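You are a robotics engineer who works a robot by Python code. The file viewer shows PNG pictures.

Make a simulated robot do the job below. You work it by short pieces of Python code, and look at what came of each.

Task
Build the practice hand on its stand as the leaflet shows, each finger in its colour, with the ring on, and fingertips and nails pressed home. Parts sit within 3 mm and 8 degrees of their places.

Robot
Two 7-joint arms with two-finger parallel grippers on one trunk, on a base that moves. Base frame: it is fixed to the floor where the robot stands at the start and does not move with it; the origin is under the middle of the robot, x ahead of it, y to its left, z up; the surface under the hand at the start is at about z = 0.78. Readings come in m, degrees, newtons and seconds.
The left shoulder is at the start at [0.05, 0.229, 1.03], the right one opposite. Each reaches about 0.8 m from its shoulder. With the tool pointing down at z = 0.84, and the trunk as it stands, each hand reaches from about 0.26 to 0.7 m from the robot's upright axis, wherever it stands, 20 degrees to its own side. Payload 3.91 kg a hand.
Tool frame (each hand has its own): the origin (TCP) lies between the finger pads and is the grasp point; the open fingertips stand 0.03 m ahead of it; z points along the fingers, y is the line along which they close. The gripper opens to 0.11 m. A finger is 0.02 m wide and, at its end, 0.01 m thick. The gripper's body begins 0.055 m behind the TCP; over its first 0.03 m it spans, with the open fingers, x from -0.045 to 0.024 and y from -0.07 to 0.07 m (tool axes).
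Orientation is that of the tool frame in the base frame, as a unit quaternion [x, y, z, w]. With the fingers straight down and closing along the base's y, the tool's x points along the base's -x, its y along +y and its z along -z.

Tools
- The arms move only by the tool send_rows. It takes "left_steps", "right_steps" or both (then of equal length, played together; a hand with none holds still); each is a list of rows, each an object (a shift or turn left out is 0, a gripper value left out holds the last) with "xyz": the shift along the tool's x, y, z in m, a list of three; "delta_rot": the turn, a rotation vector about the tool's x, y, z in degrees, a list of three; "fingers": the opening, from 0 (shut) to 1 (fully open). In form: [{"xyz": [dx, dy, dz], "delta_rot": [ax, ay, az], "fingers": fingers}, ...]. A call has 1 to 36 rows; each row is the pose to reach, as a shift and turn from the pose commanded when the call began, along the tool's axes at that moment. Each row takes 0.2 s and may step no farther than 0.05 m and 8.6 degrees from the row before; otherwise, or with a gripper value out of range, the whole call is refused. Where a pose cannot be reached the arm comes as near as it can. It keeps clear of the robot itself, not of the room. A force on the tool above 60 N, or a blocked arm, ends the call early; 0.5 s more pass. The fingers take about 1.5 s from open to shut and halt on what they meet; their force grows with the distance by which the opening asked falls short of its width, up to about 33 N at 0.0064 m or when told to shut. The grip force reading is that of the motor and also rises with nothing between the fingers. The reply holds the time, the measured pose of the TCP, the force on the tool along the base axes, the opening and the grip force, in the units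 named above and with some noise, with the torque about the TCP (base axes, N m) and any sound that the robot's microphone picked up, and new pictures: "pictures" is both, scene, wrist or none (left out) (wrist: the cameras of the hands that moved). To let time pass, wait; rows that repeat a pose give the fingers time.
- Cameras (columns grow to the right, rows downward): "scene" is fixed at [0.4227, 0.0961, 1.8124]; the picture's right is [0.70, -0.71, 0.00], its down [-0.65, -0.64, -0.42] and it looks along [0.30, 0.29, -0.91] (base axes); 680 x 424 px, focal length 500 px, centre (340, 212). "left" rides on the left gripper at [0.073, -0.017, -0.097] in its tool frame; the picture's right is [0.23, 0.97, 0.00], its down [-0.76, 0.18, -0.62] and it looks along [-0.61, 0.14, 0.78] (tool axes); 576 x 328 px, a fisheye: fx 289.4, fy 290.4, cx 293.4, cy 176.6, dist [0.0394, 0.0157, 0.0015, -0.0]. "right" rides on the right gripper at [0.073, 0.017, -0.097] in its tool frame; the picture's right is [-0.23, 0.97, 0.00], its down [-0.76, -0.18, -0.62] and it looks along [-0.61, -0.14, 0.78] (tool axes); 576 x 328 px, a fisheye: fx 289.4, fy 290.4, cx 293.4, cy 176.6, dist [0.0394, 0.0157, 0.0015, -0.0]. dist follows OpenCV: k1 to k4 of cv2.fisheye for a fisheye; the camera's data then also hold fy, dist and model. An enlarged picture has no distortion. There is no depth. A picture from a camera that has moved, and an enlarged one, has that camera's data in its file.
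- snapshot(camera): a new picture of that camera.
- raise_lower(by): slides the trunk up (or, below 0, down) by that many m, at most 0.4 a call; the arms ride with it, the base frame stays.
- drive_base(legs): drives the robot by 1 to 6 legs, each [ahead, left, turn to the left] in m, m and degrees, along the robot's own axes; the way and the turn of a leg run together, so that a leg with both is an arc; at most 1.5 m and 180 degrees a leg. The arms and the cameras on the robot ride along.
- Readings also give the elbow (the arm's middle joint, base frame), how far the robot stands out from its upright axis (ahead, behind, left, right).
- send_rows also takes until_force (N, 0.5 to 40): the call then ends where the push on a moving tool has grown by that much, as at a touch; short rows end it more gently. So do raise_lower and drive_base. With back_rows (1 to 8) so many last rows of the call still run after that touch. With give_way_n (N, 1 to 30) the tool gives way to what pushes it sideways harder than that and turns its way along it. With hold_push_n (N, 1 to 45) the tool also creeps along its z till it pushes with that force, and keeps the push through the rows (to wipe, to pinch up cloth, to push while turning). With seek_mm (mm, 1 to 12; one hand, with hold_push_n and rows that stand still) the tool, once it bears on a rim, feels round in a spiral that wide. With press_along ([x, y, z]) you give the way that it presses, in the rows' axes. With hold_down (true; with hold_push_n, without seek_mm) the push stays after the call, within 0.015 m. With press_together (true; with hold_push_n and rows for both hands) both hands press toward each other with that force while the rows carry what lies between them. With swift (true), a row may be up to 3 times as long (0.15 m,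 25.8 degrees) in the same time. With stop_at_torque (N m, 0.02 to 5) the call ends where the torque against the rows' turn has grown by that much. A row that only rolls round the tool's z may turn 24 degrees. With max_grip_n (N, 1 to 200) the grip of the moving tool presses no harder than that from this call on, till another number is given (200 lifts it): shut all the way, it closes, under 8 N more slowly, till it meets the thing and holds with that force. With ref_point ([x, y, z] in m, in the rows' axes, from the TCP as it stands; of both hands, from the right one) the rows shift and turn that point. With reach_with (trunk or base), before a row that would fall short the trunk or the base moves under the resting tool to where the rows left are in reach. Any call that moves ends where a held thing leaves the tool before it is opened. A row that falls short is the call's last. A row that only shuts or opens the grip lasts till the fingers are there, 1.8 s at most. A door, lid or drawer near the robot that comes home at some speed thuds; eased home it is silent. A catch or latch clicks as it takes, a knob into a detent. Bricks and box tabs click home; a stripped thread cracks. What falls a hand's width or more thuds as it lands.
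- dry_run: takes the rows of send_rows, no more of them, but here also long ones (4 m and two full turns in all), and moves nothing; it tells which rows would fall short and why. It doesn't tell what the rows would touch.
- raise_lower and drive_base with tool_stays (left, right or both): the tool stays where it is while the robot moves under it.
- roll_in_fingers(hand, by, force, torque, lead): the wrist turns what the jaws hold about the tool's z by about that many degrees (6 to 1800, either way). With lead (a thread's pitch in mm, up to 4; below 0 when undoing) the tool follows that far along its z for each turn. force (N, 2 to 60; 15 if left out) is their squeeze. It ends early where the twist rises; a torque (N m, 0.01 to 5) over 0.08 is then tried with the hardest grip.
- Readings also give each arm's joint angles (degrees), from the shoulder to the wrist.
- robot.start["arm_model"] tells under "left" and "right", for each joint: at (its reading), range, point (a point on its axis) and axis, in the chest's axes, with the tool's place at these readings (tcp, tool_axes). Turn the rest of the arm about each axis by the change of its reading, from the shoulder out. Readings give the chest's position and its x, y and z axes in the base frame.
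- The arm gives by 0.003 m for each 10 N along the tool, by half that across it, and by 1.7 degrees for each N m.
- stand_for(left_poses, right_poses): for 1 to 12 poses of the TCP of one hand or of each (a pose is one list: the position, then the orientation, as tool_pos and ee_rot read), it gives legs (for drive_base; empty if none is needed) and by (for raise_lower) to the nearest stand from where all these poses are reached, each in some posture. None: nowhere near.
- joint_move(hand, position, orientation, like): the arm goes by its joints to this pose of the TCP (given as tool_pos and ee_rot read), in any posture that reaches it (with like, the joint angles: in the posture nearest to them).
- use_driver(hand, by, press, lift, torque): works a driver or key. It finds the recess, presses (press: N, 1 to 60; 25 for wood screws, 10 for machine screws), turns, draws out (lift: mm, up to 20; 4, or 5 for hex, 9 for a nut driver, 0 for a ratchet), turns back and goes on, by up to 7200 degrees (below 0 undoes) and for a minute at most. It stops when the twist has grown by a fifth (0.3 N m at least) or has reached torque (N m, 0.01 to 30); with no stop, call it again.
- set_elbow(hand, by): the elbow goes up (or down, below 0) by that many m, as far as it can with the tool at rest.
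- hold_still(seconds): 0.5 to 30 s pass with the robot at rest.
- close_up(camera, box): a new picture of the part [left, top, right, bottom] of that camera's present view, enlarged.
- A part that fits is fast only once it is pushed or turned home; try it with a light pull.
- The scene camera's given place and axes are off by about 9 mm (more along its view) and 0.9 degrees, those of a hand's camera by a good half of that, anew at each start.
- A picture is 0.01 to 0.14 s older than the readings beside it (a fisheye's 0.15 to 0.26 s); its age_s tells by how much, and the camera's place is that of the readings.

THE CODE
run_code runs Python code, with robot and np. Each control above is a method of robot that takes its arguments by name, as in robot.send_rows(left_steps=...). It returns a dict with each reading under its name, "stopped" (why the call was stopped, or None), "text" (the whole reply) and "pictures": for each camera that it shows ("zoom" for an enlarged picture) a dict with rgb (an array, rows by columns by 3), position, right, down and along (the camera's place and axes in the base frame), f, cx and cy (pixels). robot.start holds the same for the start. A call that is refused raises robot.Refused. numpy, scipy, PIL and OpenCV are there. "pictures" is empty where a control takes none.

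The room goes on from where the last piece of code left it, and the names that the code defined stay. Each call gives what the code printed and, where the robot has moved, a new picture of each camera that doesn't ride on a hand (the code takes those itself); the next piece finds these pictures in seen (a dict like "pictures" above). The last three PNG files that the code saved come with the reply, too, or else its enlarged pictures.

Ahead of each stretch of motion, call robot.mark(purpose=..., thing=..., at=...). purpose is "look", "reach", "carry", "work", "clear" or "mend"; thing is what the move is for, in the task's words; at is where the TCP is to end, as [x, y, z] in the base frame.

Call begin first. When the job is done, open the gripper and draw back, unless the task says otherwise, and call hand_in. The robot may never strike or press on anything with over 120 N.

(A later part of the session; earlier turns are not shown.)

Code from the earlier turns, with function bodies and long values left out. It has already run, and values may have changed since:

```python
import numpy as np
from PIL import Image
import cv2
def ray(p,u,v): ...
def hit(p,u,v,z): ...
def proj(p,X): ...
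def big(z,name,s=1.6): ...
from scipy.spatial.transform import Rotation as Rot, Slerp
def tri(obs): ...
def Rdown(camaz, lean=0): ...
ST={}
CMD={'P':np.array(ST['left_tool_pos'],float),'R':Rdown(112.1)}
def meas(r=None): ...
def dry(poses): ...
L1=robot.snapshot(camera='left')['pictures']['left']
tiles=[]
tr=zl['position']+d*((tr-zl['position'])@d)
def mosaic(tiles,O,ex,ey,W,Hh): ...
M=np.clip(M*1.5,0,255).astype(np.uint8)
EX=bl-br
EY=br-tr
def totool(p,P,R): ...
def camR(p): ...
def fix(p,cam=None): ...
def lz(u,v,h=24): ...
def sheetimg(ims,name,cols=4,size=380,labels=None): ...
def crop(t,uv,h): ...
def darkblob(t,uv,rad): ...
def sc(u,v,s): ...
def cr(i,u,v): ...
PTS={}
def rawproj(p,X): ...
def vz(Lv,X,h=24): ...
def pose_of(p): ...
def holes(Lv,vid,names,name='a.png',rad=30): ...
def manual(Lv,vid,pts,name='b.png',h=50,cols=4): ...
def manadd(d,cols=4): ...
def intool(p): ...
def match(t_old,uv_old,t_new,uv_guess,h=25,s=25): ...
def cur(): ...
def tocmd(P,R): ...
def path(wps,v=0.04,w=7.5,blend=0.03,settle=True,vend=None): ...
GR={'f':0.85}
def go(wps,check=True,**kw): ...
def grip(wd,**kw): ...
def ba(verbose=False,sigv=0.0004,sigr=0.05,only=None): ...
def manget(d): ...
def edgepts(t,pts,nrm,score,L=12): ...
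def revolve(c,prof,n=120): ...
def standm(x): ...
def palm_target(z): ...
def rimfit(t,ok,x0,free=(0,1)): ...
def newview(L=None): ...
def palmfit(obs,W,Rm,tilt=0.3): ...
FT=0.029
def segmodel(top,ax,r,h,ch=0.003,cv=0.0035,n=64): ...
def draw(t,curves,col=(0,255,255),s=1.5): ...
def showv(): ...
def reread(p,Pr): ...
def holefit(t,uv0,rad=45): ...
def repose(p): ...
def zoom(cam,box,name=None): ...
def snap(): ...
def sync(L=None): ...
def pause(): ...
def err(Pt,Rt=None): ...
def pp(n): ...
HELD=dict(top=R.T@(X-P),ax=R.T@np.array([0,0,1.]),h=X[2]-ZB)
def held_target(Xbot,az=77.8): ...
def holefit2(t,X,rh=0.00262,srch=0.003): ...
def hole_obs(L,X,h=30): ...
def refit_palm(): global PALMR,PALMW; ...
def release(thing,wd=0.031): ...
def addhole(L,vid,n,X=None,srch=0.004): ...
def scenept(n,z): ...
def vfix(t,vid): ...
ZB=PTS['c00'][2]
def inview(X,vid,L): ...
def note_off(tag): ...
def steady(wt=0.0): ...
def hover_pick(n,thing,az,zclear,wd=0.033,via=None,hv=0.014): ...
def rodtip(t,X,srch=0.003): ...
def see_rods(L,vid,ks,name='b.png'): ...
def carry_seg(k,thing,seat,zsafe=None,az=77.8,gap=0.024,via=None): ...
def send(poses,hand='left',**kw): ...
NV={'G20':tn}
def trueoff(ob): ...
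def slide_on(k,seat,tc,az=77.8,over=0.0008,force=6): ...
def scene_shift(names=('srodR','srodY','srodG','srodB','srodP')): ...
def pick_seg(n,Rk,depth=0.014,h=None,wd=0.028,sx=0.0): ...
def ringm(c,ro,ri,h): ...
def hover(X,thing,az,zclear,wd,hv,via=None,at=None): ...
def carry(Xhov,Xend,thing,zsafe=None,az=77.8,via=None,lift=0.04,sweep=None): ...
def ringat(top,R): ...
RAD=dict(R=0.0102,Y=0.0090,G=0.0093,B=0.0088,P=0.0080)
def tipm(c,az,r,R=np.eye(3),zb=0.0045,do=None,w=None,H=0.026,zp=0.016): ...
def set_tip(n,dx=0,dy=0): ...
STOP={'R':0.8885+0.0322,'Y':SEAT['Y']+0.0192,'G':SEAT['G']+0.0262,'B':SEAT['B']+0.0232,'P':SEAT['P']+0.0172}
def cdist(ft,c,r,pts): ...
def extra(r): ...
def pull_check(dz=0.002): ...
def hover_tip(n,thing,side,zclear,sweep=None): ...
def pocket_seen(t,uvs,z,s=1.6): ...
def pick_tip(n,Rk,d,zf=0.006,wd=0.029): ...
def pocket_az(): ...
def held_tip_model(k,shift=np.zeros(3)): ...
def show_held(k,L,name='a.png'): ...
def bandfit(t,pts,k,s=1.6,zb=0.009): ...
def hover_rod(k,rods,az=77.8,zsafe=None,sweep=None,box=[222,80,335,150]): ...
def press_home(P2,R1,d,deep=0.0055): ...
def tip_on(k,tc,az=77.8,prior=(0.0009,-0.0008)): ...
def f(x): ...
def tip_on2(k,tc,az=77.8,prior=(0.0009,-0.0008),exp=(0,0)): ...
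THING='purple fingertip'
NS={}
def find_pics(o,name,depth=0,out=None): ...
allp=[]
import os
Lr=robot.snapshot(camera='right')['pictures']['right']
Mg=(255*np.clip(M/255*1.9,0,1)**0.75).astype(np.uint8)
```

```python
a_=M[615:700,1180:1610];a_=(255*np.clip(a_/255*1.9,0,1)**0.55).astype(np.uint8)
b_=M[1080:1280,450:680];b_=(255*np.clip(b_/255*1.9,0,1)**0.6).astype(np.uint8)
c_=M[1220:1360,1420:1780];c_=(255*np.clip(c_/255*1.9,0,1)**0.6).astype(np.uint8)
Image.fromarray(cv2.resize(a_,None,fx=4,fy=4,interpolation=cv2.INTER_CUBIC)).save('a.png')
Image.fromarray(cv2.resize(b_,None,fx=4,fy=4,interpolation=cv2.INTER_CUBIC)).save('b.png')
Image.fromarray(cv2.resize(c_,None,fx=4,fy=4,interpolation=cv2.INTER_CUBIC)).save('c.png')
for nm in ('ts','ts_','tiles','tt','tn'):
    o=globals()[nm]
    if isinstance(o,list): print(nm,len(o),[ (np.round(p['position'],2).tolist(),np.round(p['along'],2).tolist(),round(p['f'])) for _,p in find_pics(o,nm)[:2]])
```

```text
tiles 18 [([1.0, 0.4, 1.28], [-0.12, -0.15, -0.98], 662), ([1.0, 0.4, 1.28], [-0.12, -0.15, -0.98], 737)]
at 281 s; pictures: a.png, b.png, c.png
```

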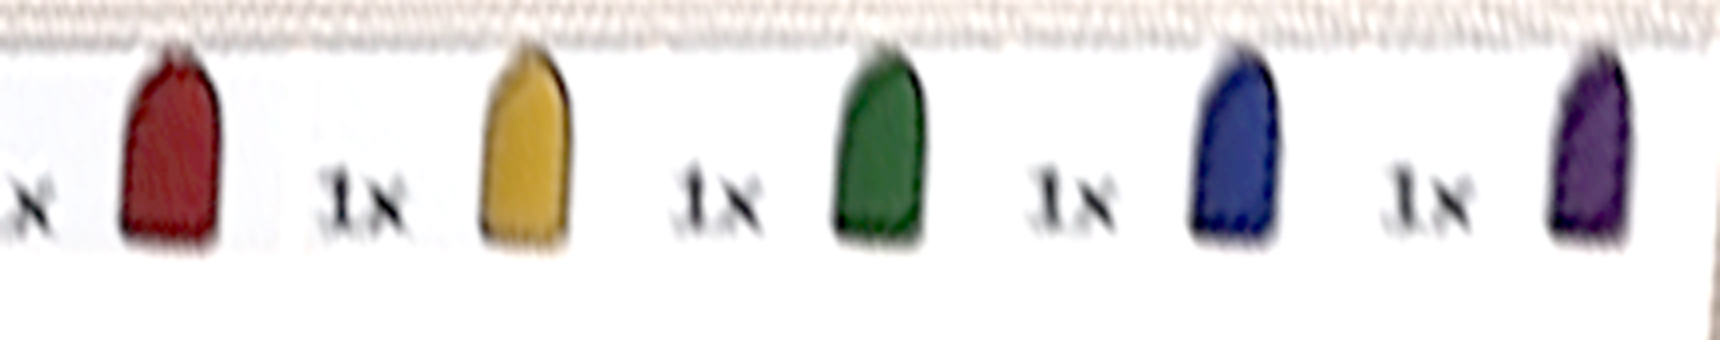

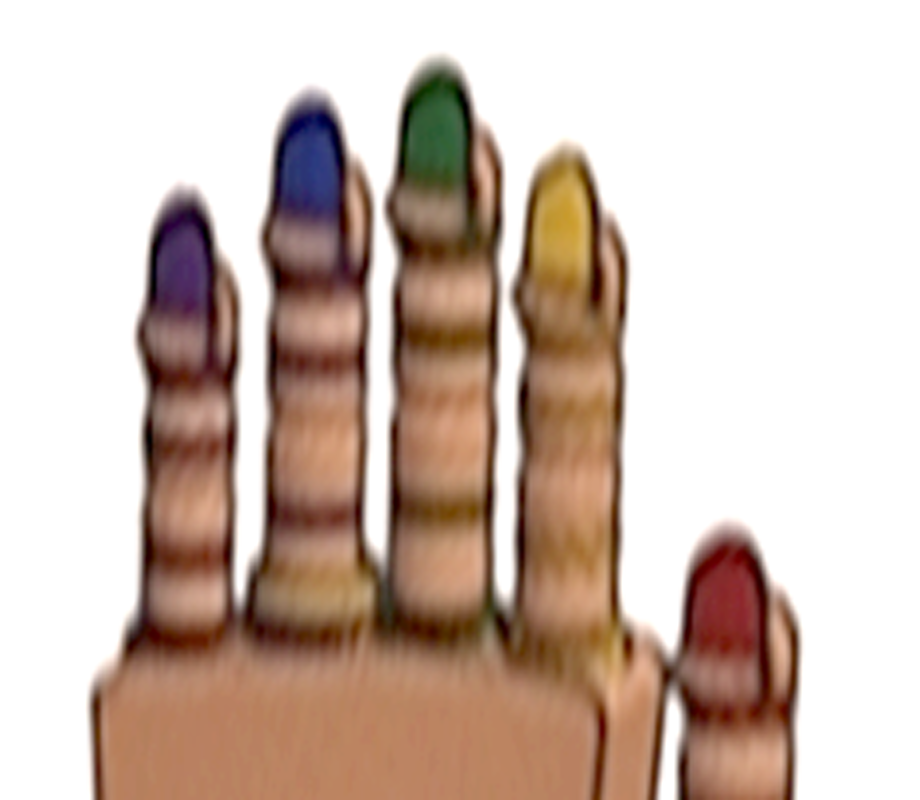

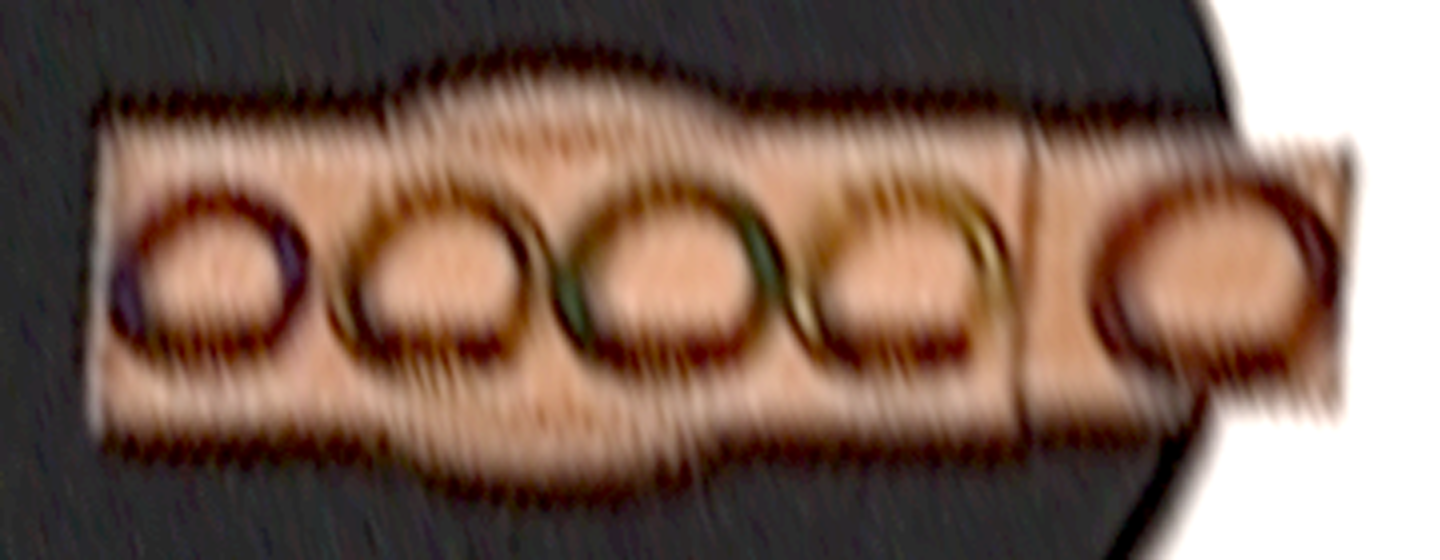

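```python
fs_=sorted(os.listdir('pics'));print(len(fs_),fs_[:8],fs_[-5:])
print([(round(p['f']),p['rgb'].shape) for p in tiles]);print(tr,EX,EY,L1['position'])
```

```text
1086 ['000_left.json', '000_left.png', '000_right.json', '000_right.png', '000_scene.json', '000_scene.png', '001_scene.json', '001_scene.png'] ['805_zoom.png', '806_zoom.json', '806_zoom.png', '807_right.json', '807_right.png']
[(662, (576, 576, 3)), (737, (576, 576, 3)), (824, (576, 576, 3)), (953, (576, 576, 3)), (1040, (576, 576, 3)), (1138, (576, 576, 3)), (1241, (576, 576, 3)), (1329, (576, 576, 3)), (1425, (576, 576, 3)), (1477, (576, 576, 3)), (1553, (576, 576, 3)), (1630, (576, 576, 3)), (1533, (576, 576, 3)), (1608, (576, 576, 3)), (1679, (576, 576, 3)), (1408, (576, 576, 3)), (1490, (576, 576, 3)), (1572, (576, 576, 3))]
[1.0186 0.29   1.0272] [-0.0204  0.4185  0.    ] [ 0.1483  0.0149 -0.2442] [0.9997 0.402  1.2837]
at 281 s; pictures: none, as the robot has not moved
```

```python
import json
Xn=tr+EX*(1400/2100)+EY*(655/1500);cands=[]
for f_ in fs_:
    if f_.endswith('zoom.json'):
        j=json.load(open('pics/'+f_))
        if 'position' not in j: print(j);break
        if np.linalg.norm(np.array(j['position'])-L1['position'])<0.12:
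            p={k:(np.array(v) if isinstance(v,list) else v) for k,v in j.items()};uv=proj(p,Xn)
            if 0<uv[0]<576 and 0<uv[1]<576: cands.append((f_,p));print(f_,np.round(p['position'],3),round(p['f']),uv.round())
```

```text
049_zoom.json [1.    0.402 1.284] 260 [285. 246.]
054_zoom.json [1.    0.402 1.284] 953 [493. 383.]
055_zoom.json [1.    0.402 1.284] 1040 [473. 191.]
057_zoom.json [1.    0.402 1.284] 1241 [149. 344.]
058_zoom.json [1.    0.402 1.284] 1329 [111. 114.]
077_zoom.json [1.    0.402 1.284] 2149 [123. 442.]
078_zoom.json [1.    0.402 1.284] 2149 [123. 442.]
079_zoom.json [1.    0.402 1.284] 2149 [ 56. 482.]
080_zoom.json [1.    0.402 1.284] 2149 [ 56. 482.]
081_zoom.json [1.    0.402 1.284] 2149 [400. 518.]
082_zoom.json [1.    0.402 1.284] 2149 [400. 518.]
083_zoom.json [1.    0.402 1.284] 2149 [311. 549.]
084_zoom.json [1.    0.402 1.284] 2149 [311. 549.]
085_zoom.json [1.    0.402 1.284] 2149 [ 55. 260.]
086_zoom.json [1.    0.402 1.284] 2149 [ 55. 260.]
089_zoom.json [1.    0.402 1.284] 1913 [388. 336.]
090_zoom.json [1.    0.402 1.284] 1913 [388. 336.]
091_zoom.json [1.    0.402 1.284] 2149 [279. 402.]
092_zoom.json [1.    0.402 1.284] 2149 [279. 402.]
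093_zoom.json [1.    0.402 1.284] 1226 [369. 175.]
094_zoom.json [1.    0.402 1.284] 1226 [369. 175.]
095_zoom.json [1.    0.402 1.284] 1356 [301. 208.]
096_zoom.json [1.    0.402 1.284] 1356 [301. 208.]
097_zoom.json [1.    0.402 1.284] 1494 [235. 242.]
098_zoom.json [1.    0.402 1.284] 1494 [235. 242.]
at 281 s; pictures: none, as the robot has not moved
```

```python
ts=[]
for f_,p in cands:
    if p['f']>1900: p['rgb']=np.array(Image.open('pics/'+f_.replace('json','png')).convert('RGB'));ts.append(p)
u0,u1,v0,v1=1190,1610,612,695
O=tr+EX*u0/2100+EY*v0/1500
Mi=mosaic(ts,O,EX*(u1-u0)/2100,EY*(v1-v0)/1500,1900,int(1900*(v1-v0)/(u1-u0)*0.96))
Image.fromarray((255*np.clip(Mi/255*1.9,0,1)**0.6).astype(np.uint8)).save('a.png')
Image.fromarray((255*np.clip(cv2.resize(ts[-1]['rgb'],None,fx=2,fy=2,interpolation=cv2.INTER_CUBIC)/255*1.9,0,1)**0.6).astype(np.uint8)).save('b.png')
```

```text
at 281 s; pictures: a.png, b.png
```

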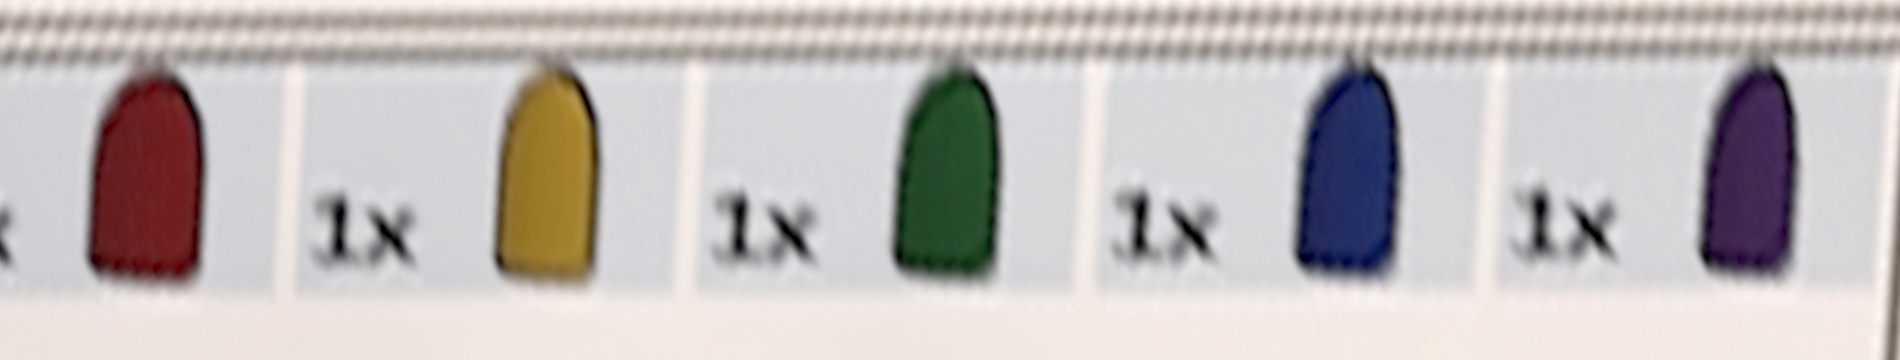

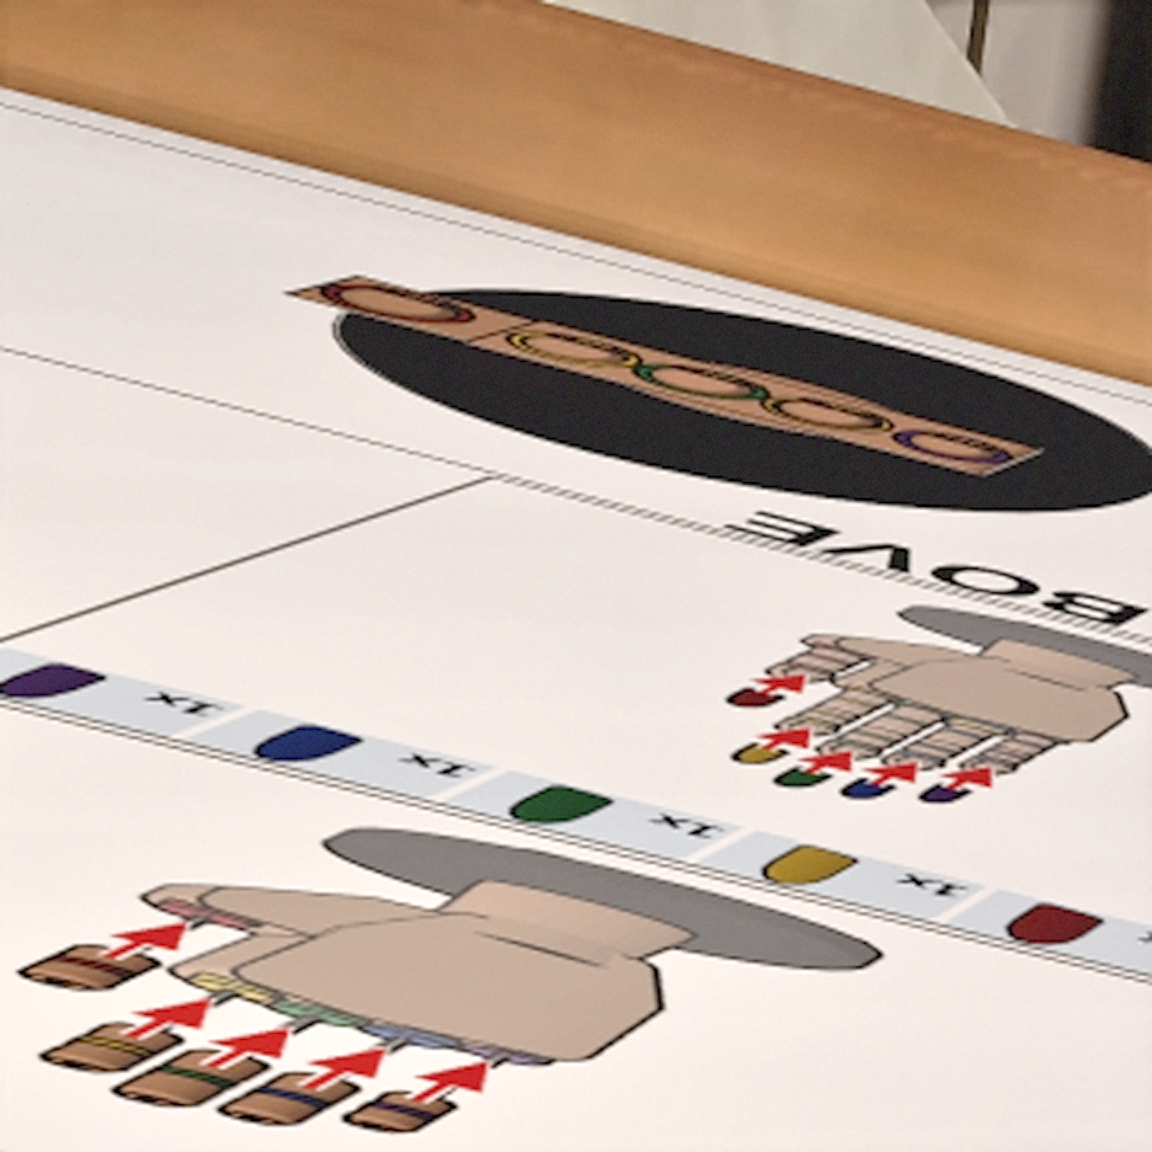

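```python
g=Mi.astype(float).mean(2)
for k,(xa,xb) in dict(R=(85,210),Y=(490,605),G=(890,1005),B=(1290,1405),P=(1700,1800)).items():
    print(k,g[180:240,xa:xb].mean(0)[::6].round(1))
a_=M[170:620,1660:2100];b_=M[330:460,230:380]
W=np.zeros((900,1500,3),np.uint8);W[:900,:880]=cv2.resize(a_,None,fx=2,fy=2);W[:520,900:1500]=cv2.resize(b_,None,fx=4,fy=4)
Image.fromarray((255*np.clip(W/255*1.5,0,1)).astype(np.uint8)).save('a.png')
print('palm wrist',M[497:512,785:865].astype(float).mean((0,2))[::4].round())
print('peg',M[380:420,260:345].astype(float).mean((0,2))[::4].round())
print('ring',M[675:690,460:555].astype(float).mean((0,2))[::4].round())
```

```text
R [77.9 25.4  7.9 12.1 12.2 12.6 12.6 13.2 13.5 13.4 13.7 14.3 14.  14.8
 14.5 14.4 14.5 14.9  9.8 11.7 62.9]
Y [97.3 45.9 16.5 30.9 31.4 31.9 32.5 34.  34.4 35.3 35.9 36.2 37.3 38.1
 38.3 41.  33.2 15.6 49.6 95.3]
G [81.7 28.   4.3  8.4  9.1  8.9  8.7  9.3  9.6  9.9 10.  10.1 10.3 10.5
 10.4 11.2  9.1  4.5 38.9 93.6]
B [94.1 48.  10.2  7.5 11.5 11.8 12.1 13.  13.1 13.6 13.8 13.9 14.1 14.3
 14.7 14.7  9.4 10.1 47.5 94. ]
P [56.2 13.2  6.3 11.6 11.9 12.  12.4 13.1 13.6 13.7 13.6 14.3 14.3 13.8
  7.6 15.4 57. ]
palm wrist [185. 180.  20.  38.  43.  46.  51.  53.  55.  57.  61.  61.  64.  66.
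  66.  68.  69.  70.  35. 181.]
peg [ 10.   6. 101.  73.  73.  73.  73.  72.  73.  73.  73.  73.  73.  72.
  73.  74.  59.  83.  83.   6.  10.  10.]
ring [151. 131.  31.  30.  34.  38.  42.  44.  43.  50.  50.  52.  54.  55.
  56.  58.  58.  59.  59.  58.  57.  53.  43. 152.]
at 281 s; pictures: a.png
```

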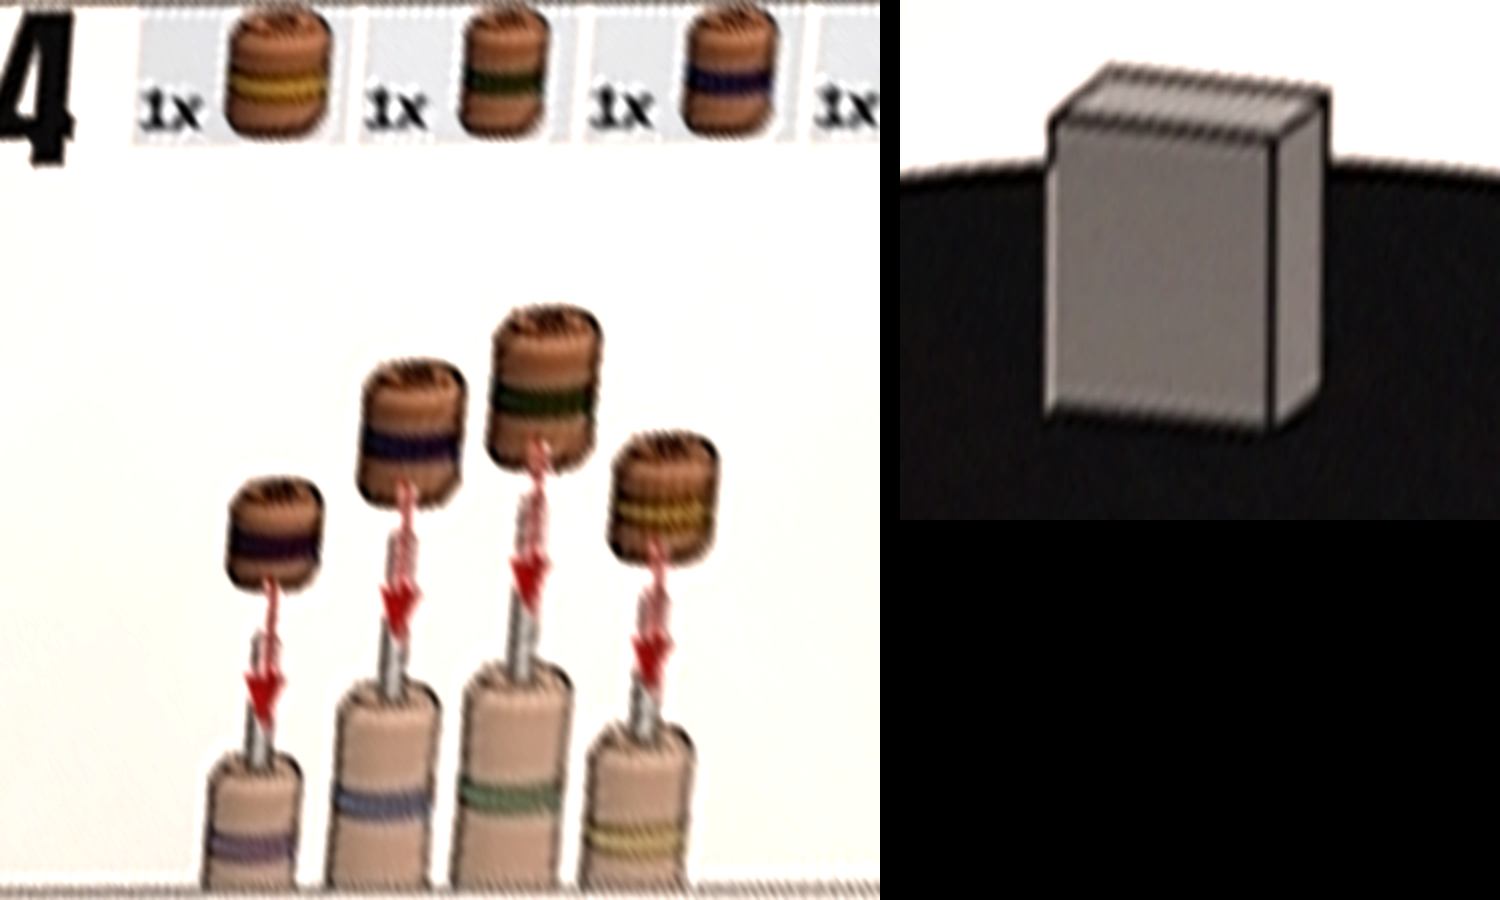

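```python
px=dict(B=((283,213),(189,274),(284,348)),R=((290,199),(182,250),(295,339)),Y=((290,195),(177,245),(279,324)),G=((297,197),(175,241),(281,324)),P=((297,208),(171,251),(266,326)))
def t2z(uv): return (np.array(uv)+.5)*401/520-.5+[140,12]
NAIL={}
for k,(a_,l_,r_) in px.items():
    fz=fix(NS[k]);A=hit(fz,*t2z(l_),0.7955);B=hit(fz,*t2z(r_),0.7955);m=(A+B)/2;e_=(A-B)/np.linalg.norm(A-B);n_=np.array([e_[1],-e_[0],0])
    d=ray(fz,*t2z(a_));X=fz['position']+d*((m+n_*0.0015-fz['position'])@n_)/(d@n_)
    print(k,m.round(4),'w',round(np.linalg.norm(A-B)*1000,2),'az',round(np.degrees(np.arctan2(e_[1],e_[0])),1),'apex',X.round(4),'along',round((X-m)@e_*1000,2))
    NAIL[k]=dict(m=m,w=np.linalg.norm(A-B))
def w2z(uv): return (np.array(uv)+.5)*576/520-.5
for k,key,uv in [('G','G20',(268,317)),('P','P24',(792-520,331)),('Y','Y28',(247,866-520)),('R','R28',(745-520,858-520)),('G','G28',(1320-1040,872-520))]:
    print(k,key,tri([(fix(NS[k]),*t2z(px[k][0])),(fix(NV[key]),*w2z(uv))]))
print(tri([(fix(NV['G20']),*w2z((268,317))),(fix(NV['G28']),*w2z((280,352)))]))
```

```text
B [0.8958 0.2755 0.7955] w 12.81 az 92.9 apex [0.8973 0.2756 0.8185] along -0.04
R [0.8981 0.2254 0.7955] w 14.94 az 92.5 apex [0.8996 0.2258 0.8184] along 0.3
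Y [0.9004 0.1754 0.7955] w 13.07 az 93.1 apex [0.9019 0.1755 0.8185] along 0.01
G [0.9028 0.1254 0.7955] w 13.3 az 92.7 apex [0.9043 0.1256 0.8185] along 0.19
P [0.9052 0.0752 0.7955] w 11.66 az 92.5 apex [0.9067 0.0754 0.8186] along 0.17
G G20 (array([0.9035, 0.1258, 0.8191]), [0.00042715754661885777, 0.00042715754661906534])
P P24 (array([0.9064, 0.0755, 0.8185]), [0.0003482417116364983, 0.00034824171163660013])
Y Y28 (array([0.9004, 0.1759, 0.8212]), [0.0005641883442816025, 0.0005641883442815022])
R R28 (array([0.8981, 0.2258, 0.8218]), [0.000415814204658729, 0.0004158142046587318])
G G28 (array([0.9028, 0.126 , 0.8207]), [0.0005072778156913532, 0.0005072778156914575])
(array([0.9026, 0.1264, 0.8207]), [9.238408773886058e-06, 9.238408773807264e-06])
at 281 s; pictures: none, as the robot has not moved
```

```python
NIN=set()
def clear_of_hand(poses,nail=0.0,skip=None):
    """smallest gap between gripper (fingers, body, held nail) and the built fingers along the rows"""
    best=(1,None);pp_=[(CMD['P'],CMD['R'],GR['f'])]+list(poses)
    for i in range(len(pp_)-1):
        for s_ in (0.25,0.5,0.75,1):
            P=pp_[i][0]+(pp_[i+1][0]-pp_[i][0])*s_;R=pp_[i+1][1] if s_>.5 else pp_[i][1];w=(pp_[i+1][2] if pp_[i+1][2] is not None else GR['f'])*0.11/2
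            pts=[[x,sg*y,z] for x in (-.01,0,.01) for sg in (1,-1) for y in (w,w+.005,w+.01) for z in (.029,.015,0,-.02,-.04)]
            pts+=[[x,y,-.055] for x in np.linspace(-.045,.024,8) for y in np.linspace(-.06,.06,13)]
            if nail: pts+=[[x,0,.029+nail] for x in (-.007,0,.007)]
            X=P+np.array(pts)@R.T
            for k in 'RYGBP':
                if k==skip: continue
                c=PTS['srod'+k];top=STOP[k]+(0.043 if k in NIN else 0.029)
                dr=np.maximum(np.linalg.norm(X[:,:2]-c[:2],axis=1)-RAD[k]-0.0005,0);dz=np.maximum(X[:,2]-top,0)
                dd=np.hypot(dr,dz).min()
                if dd<best[0]: best=(dd,(i,k))
    return round(best[0]*1000,1),best[1]
NT=0.8195;NAZ=92.6
def nail_wps(k,zclear,sweep=None,wd=0.018):
    P,R=cur();Rk=Rdown(NAZ);Hv=np.r_[NAIL[k]['m'][:2]+[0.0006,0],NT+0.008+FT];e_=(Hv-P)*[1,1,0];e_/=np.linalg.norm(e_)
    A=np.r_[P[:2],zclear];Q=Hv+[0,0,0.04]
    wps=[(A,R,None,0.03)]
    if sweep is not None: wps+=[((A+Q)/2+[0,0,0.03],Rdown(sweep),wd)]
    else: wps+=[(A+e_*0.12-[0,0,0.01],Slerp([0,1],Rot.from_matrix([R,Rk]))(0.3).as_matrix(),None)]
    return wps+[(Q,Rk,wd),(Hv,Rk,wd,0.013)],Hv,Rk
release(THING,0.026);steady();THING='red nail'
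wps,Hv,Rk=nail_wps('R',1.085);ps=path(wps,blend=0.02,settle=False);print(len(ps),clear_of_hand(ps,skip='P'),dry(ps)[:200])
```

```text
stop None t 281.8 pos [0.7849 0.6475 1.0123] F [0.2, 0.3, -0.2] M [-0.01, 0.02, -0.03] w 0.0257 g 0.0
19 (np.float64(8.3), (0, 'B')) every row is in reach
at 282 s; pictures: scene
```

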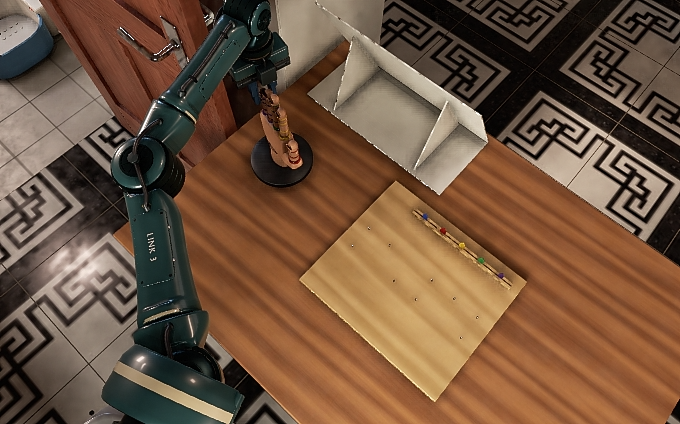

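```python
robot.mark(purpose='reach',thing=THING,at=(Hv-[0,0,0.016]).tolist())
go(wps,blend=0.02,settle=False);L,vid=pause();note_off('nailhover');print(ST['left_joint angles'])
def nailm(top,az,w,Ln=0.030,R=np.eye(3)):
    e_=np.array([np.cos(np.radians(az)),np.sin(np.radians(az)),0]);o=[]
    for z in np.linspace(0,1,26):
        h=w/2*(1 if z<0.6 else np.sqrt(max(0,1-((z-0.6)/0.4)**2)))
        o+=[e_*h+[0,0,(z-1)*Ln],-e_*h+[0,0,(z-1)*Ln]]
    o+=[e_*u*w/2+[0,0,-Ln] for u in np.linspace(-1,1,9)]
    return [np.asarray(top)+np.array(o)@R.T]
X=np.r_[NAIL['R']['m'][:2]+[0.0006,0],NT];t=vz(L,X-[0,0,0.012],32)
Image.fromarray(draw(t,nailm(X,NAZ,NAIL['R']['w']-0.0004),s=1.8)).save('a.png')
Image.fromarray(L['rgb']).resize((1152,656)).save('b.png');NV['Rh']=t
```

```text
stop None t 286.0 pos [0.8983 0.2252 0.857 ] F [0.6, 0.4, -0.4] M [0.01, 0.02, 0.0] w 0.0179 g 0.1
nailhover off [-0.72 -1.22  0.5 ]
[61.1, 88.4, -74.8, 56.5, 97.0, -78.4, -52.0]
at 287 s; pictures: scene, a.png, b.png
```

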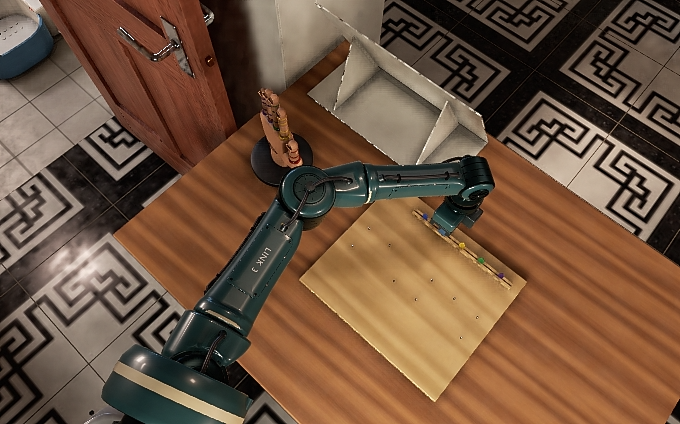

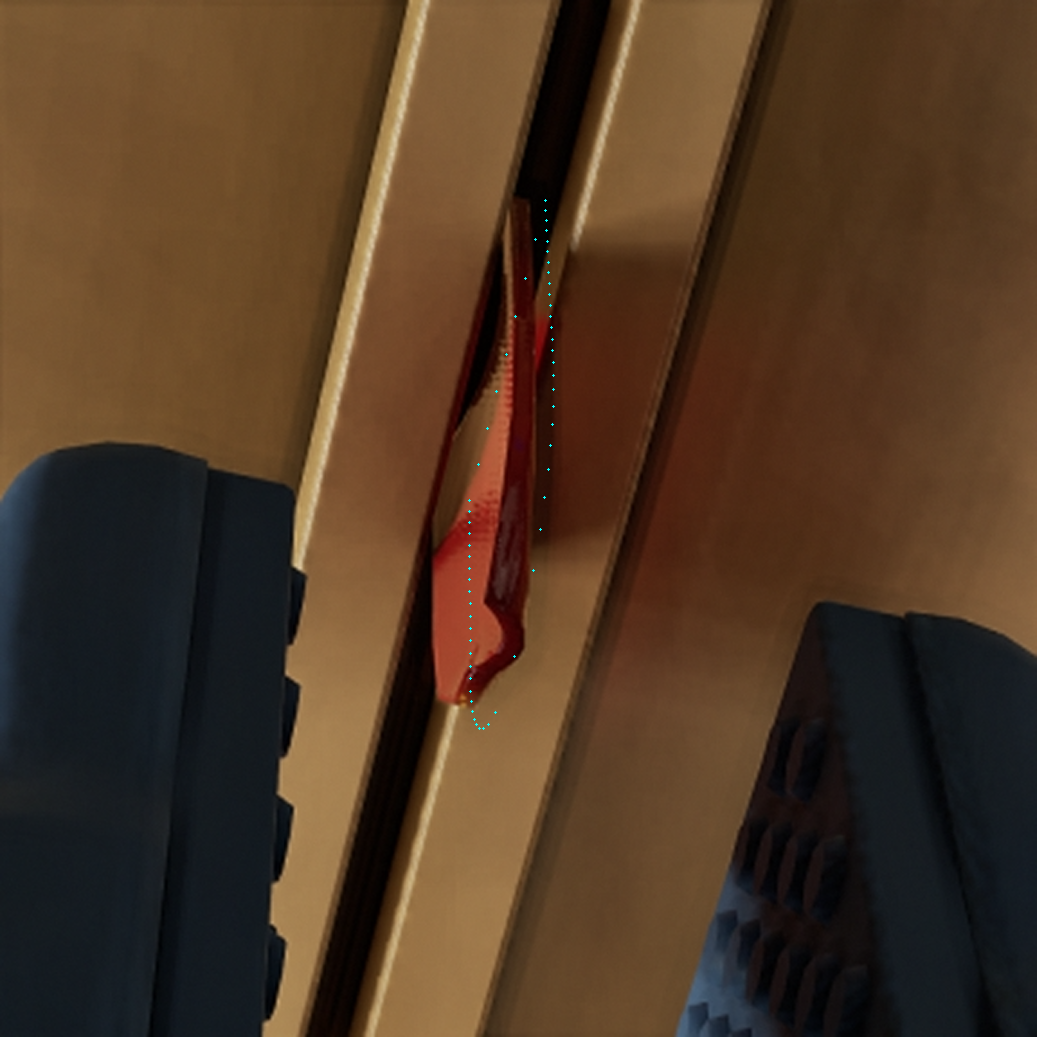

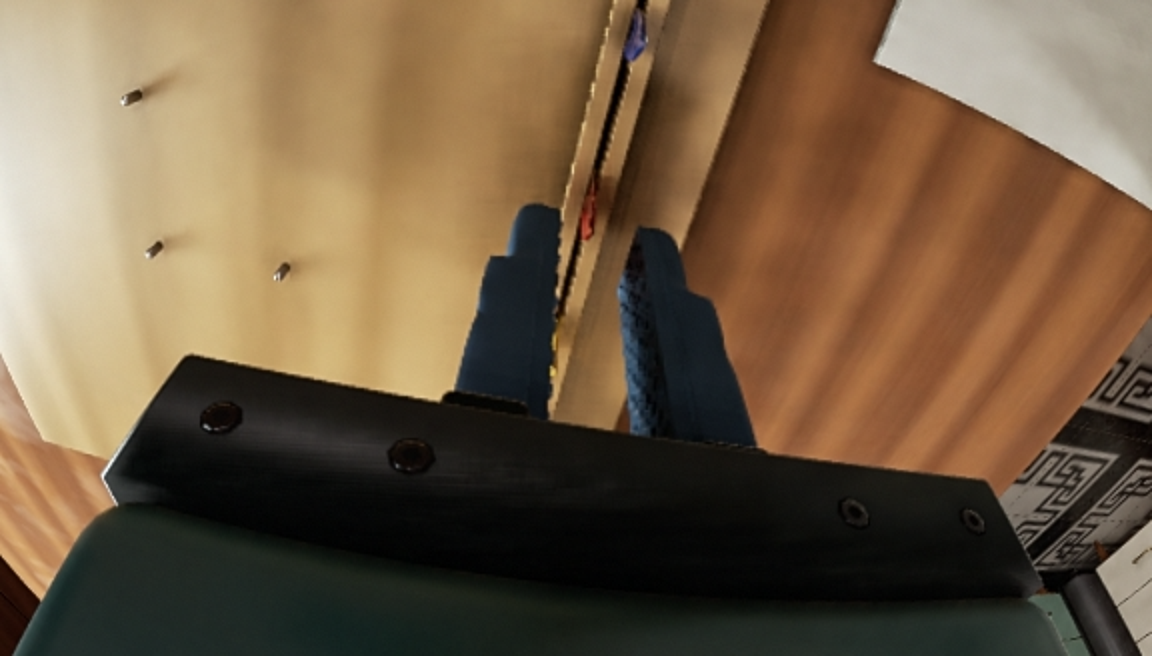

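```python
ft=fix(t);P,R=meas()
print(tri([(fix(NS['R']),*t2z(px['R'][0])),(ft,*sc(515,647,1.8))]))
print(tri([(fix(NV['R28']),*w2z((745-520,858-520))),(ft,*sc(520,647,1.8))]))
for z in (0.7955,):
    for uv in [(558,0),(627,0),(303,1036),(364,1036),(521,200),(523,380),(434,560),(485,600),(515,647)]:
        X_=hit(ft,*sc(*uv,1.8),z);print(uv,(R.T@(X_-P)*1000).round(2))
for uv,z in [((521,200),ZB),((523,380),0.803),((434,560),0.7955),((434,650),0.805),((500,600),0.819),((514,647),0.8195),((470,695),0.815)]:
    X_=hit(ft,*sc(*uv,1.8),z);print(uv,z,(R.T@(X_-P)*1000).round(2))
s=zoom('scene',[422,212,468,241]);Image.fromarray(draw(s,nailm(X,NAZ,NAIL['R']['w']-0.0004),s=1.8)).save('a.png')
t2=vz(L,np.r_[NAIL['B']['m'][:2],0.81],24);big(t2,'b.png')
```

```text
(array([0.8988, 0.2257, 0.8196]), [0.00021593057711899365, 0.00021593057711872347])
(array([0.8983, 0.2265, 0.8214]), [0.00036457808046218125, 0.0003645780804622006])
(558, 0) [18.28 -1.28 61.53]
(627, 0) [18.93  1.5  61.52]
(303, 1036) [-33.4   -1.37  61.46]
(364, 1036) [-32.72   1.57  61.44]
(521, 200) [ 9.78 -0.79 61.52]
(523, 380) [ 1.99  1.2  61.5 ]
(434, 560) [-7.21 -0.72 61.49]
(485, 600) [-8.6   1.99 61.48]
(515, 647) [-10.58   3.88  61.47]
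(521, 200) 0.7887660708583344 [ 7.37 -0.08 68.25]
(523, 380) 0.803 [ 5.04  0.31 54.01]
(434, 560) 0.7955 [-7.21 -0.72 61.49]
(434, 650) 0.805 [-6.92 -0.78 51.99]
(500, 600) 0.819 [ 2.6  -0.32 38.01]
(514, 647) 0.8195 [ 1.01  0.62 37.5 ]
(470, 695) 0.815 [-3.66 -0.02 41.99]
at 287 s; pictures: a.png, b.png
```

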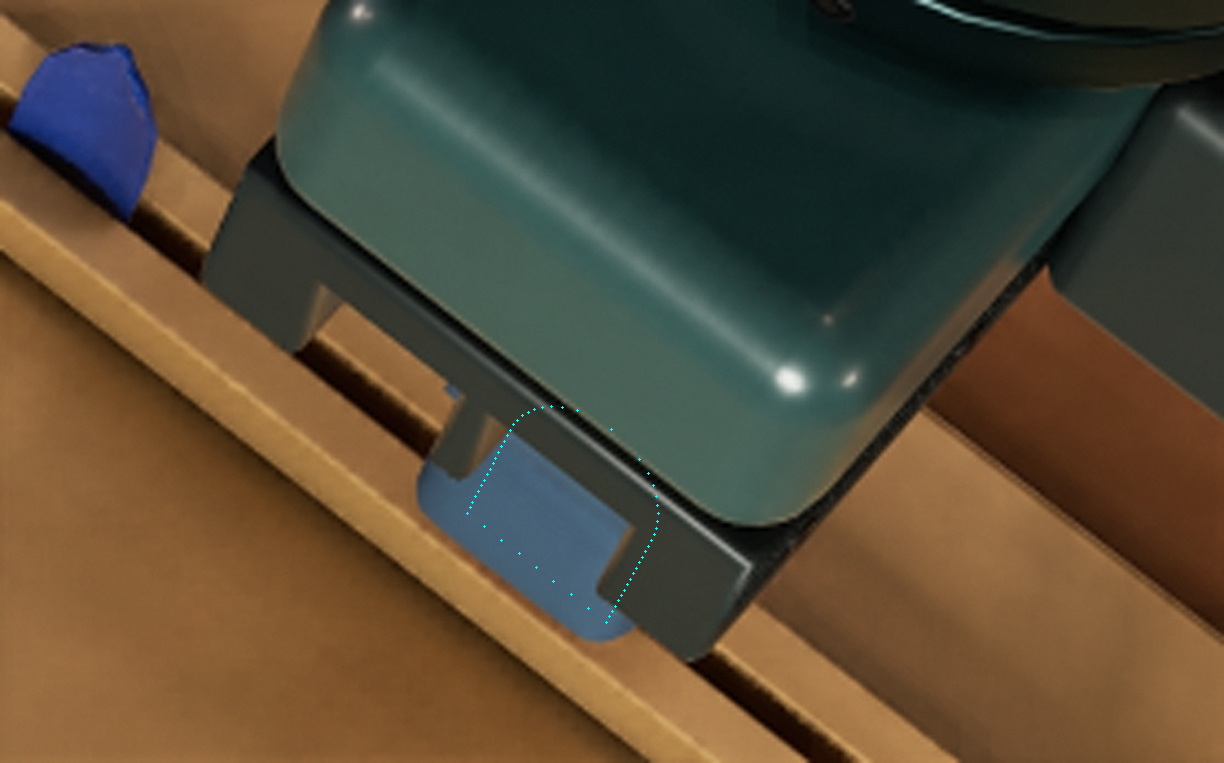

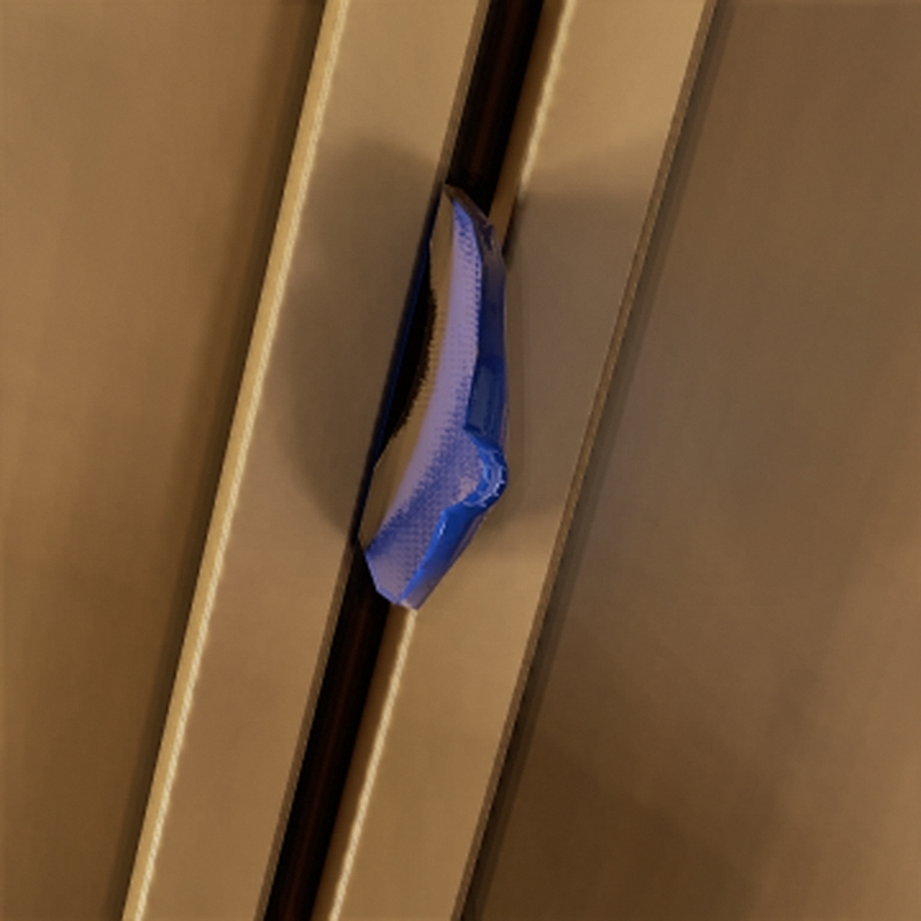

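```python
NT=0.8198
def pick_nail(k,dtool,gd=0.009):
    sync();P,R=meas();Rk=Rdown(NAZ);Pk=P+R@np.r_[dtool,0];Pk[2]=NT-gd+FT
    go([(Pk+[0,0,0.008],Rk,0.014,0.008),(Pk,Rk,0.011,0.006)],blend=0.002,settle=False);err(Pk,Rk);note_off('pick')
    grip(0.0);sync();P,R=meas();L=snap()
    ax=R.T@np.array([0,0,1.]);ax[1]=0;b=np.array([0,0,P[2]-ZB]);HELD.clear();HELD.update(top=b+ax*0.031,ax=ax,h=0.031);print(HELD)
    return L
def held_nail_model(k,shift=np.zeros(3)):
    P,R=meas();b=HELD['top']-HELD['ax']*HELD['h'];up=HELD['ax'];e_=np.array([1,0,0.]);e_=e_-up*(e_@up);e_/=np.linalg.norm(e_);n_=np.cross(e_,up);w=NAIL[k]['w']-0.0005;o=[]
    for z in np.linspace(0,0.020,11): o+=[b+up*z+sg*e_*w/2-n_*0.0005 for sg in (1,-1)]
    o+=[b+e_*u*w/2+n_*(0.0005-0.001*u*u) for u in np.linspace(-1,1,11)]
    return [P+shift+np.array(o)@R.T],P+shift+R@b
L=pick_nail('R',[0.0003,0.0001])
m,b=held_nail_model('R');t=vz(L,b+[0,0,0.012],26);Image.fromarray(draw(t,m,s=1.8)).save('a.png')
```

```text
stop None t 288.1 pos [0.897  0.2252 0.8394] F [-0.2, -0.3, 0.3] M [-0.01, 0.02, 0.01] w 0.0112 g 0.1
err mm [-1.29  0.2  -0.4 ] in tool [ 0.26 -1.28  0.4 ] [-0.08 -0.08  0.15]
pick off [-2.01 -1.03  0.1 ]
stop None t 288.6 pos [0.8971 0.2252 0.8395] F [-0.2, -0.3, 0.3] M [-0.01, -0.02, 0.03] w 0.0008 g 33.1
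{'top': array([-0.    ,  0.    ,  0.0197]), 'ax': array([-0.0014,  0.    , -1.    ]), 'h': 0.031}
at 289 s; pictures: scene, a.png
```

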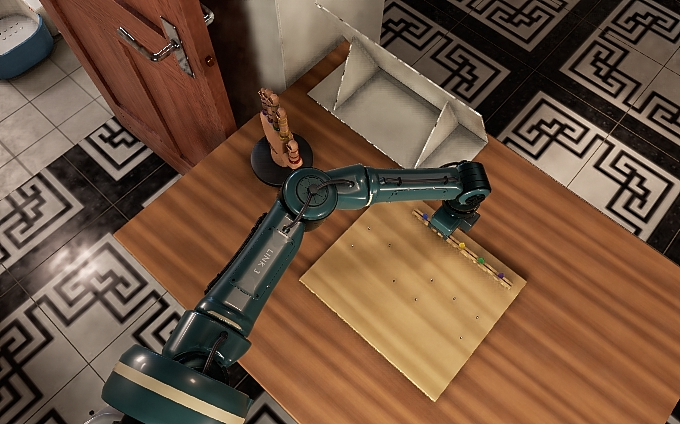

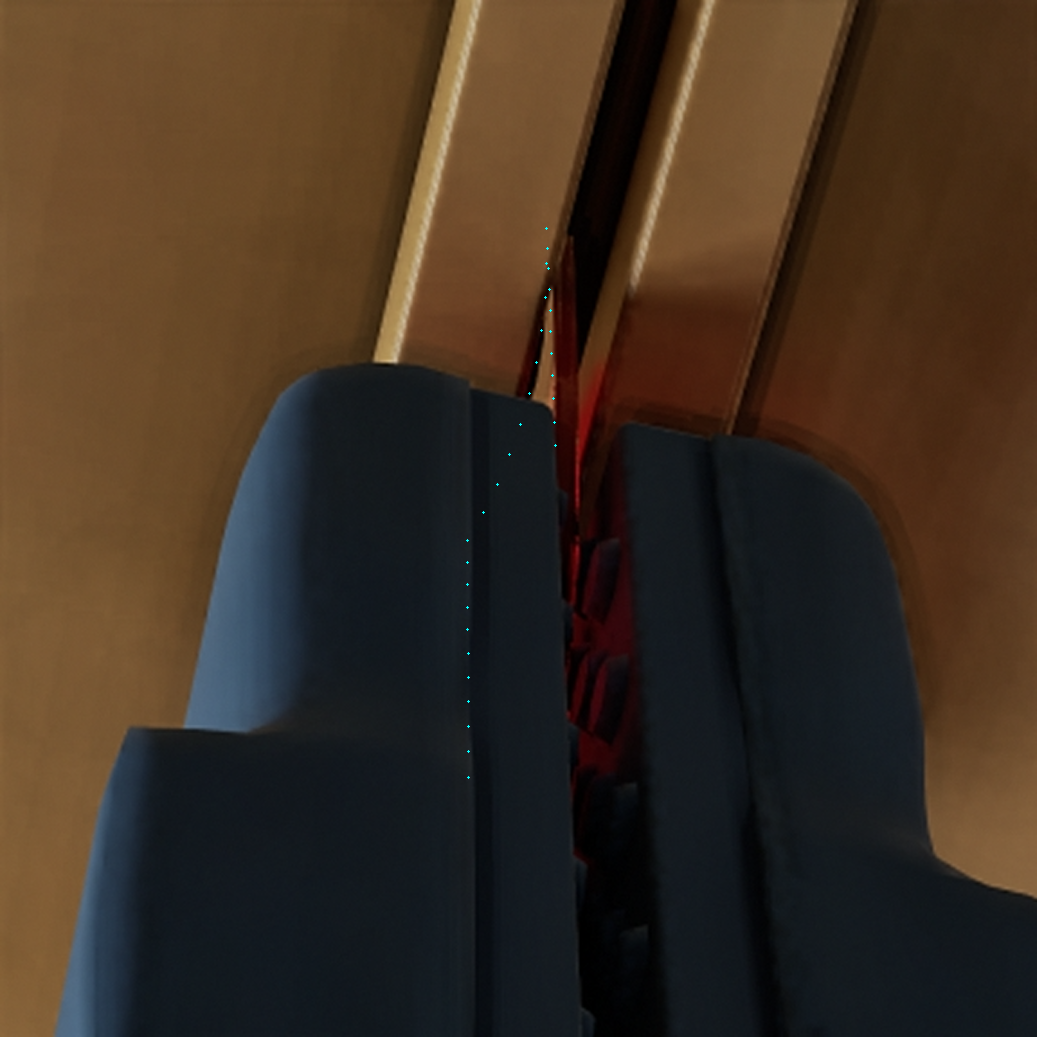

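```python
PK={};ims=[];sf=seen['scene']
for k in 'RYGBP':
    c=np.r_[PTS['srod'+k][:2],STOP[k]];uv=proj(fix(sf),c+[-0.005,0.001,0.017]);u,v=int(round(uv[0])),int(round(uv[1]))
    z=zoom('scene',[u-20,v-13,u+21,v+13]);PK[k]=z
    m=tipm(c,167.8,RAD[k],zb=0.009,zp=0.0173)
    g_={'rgb':(255*np.clip(z['rgb']/255*1.5,0,1)**0.7).astype(np.uint8)};zz=dict(z);zz.update(g_)
    ims.append(crop({'rgb':draw(zz,m[1:2]+m[3:],s=2)},(680,424),300))
sheetimg(ims,'a.png',3,601,list('RYGBP'))
```

```text
at 289 s; pictures: a.png
```

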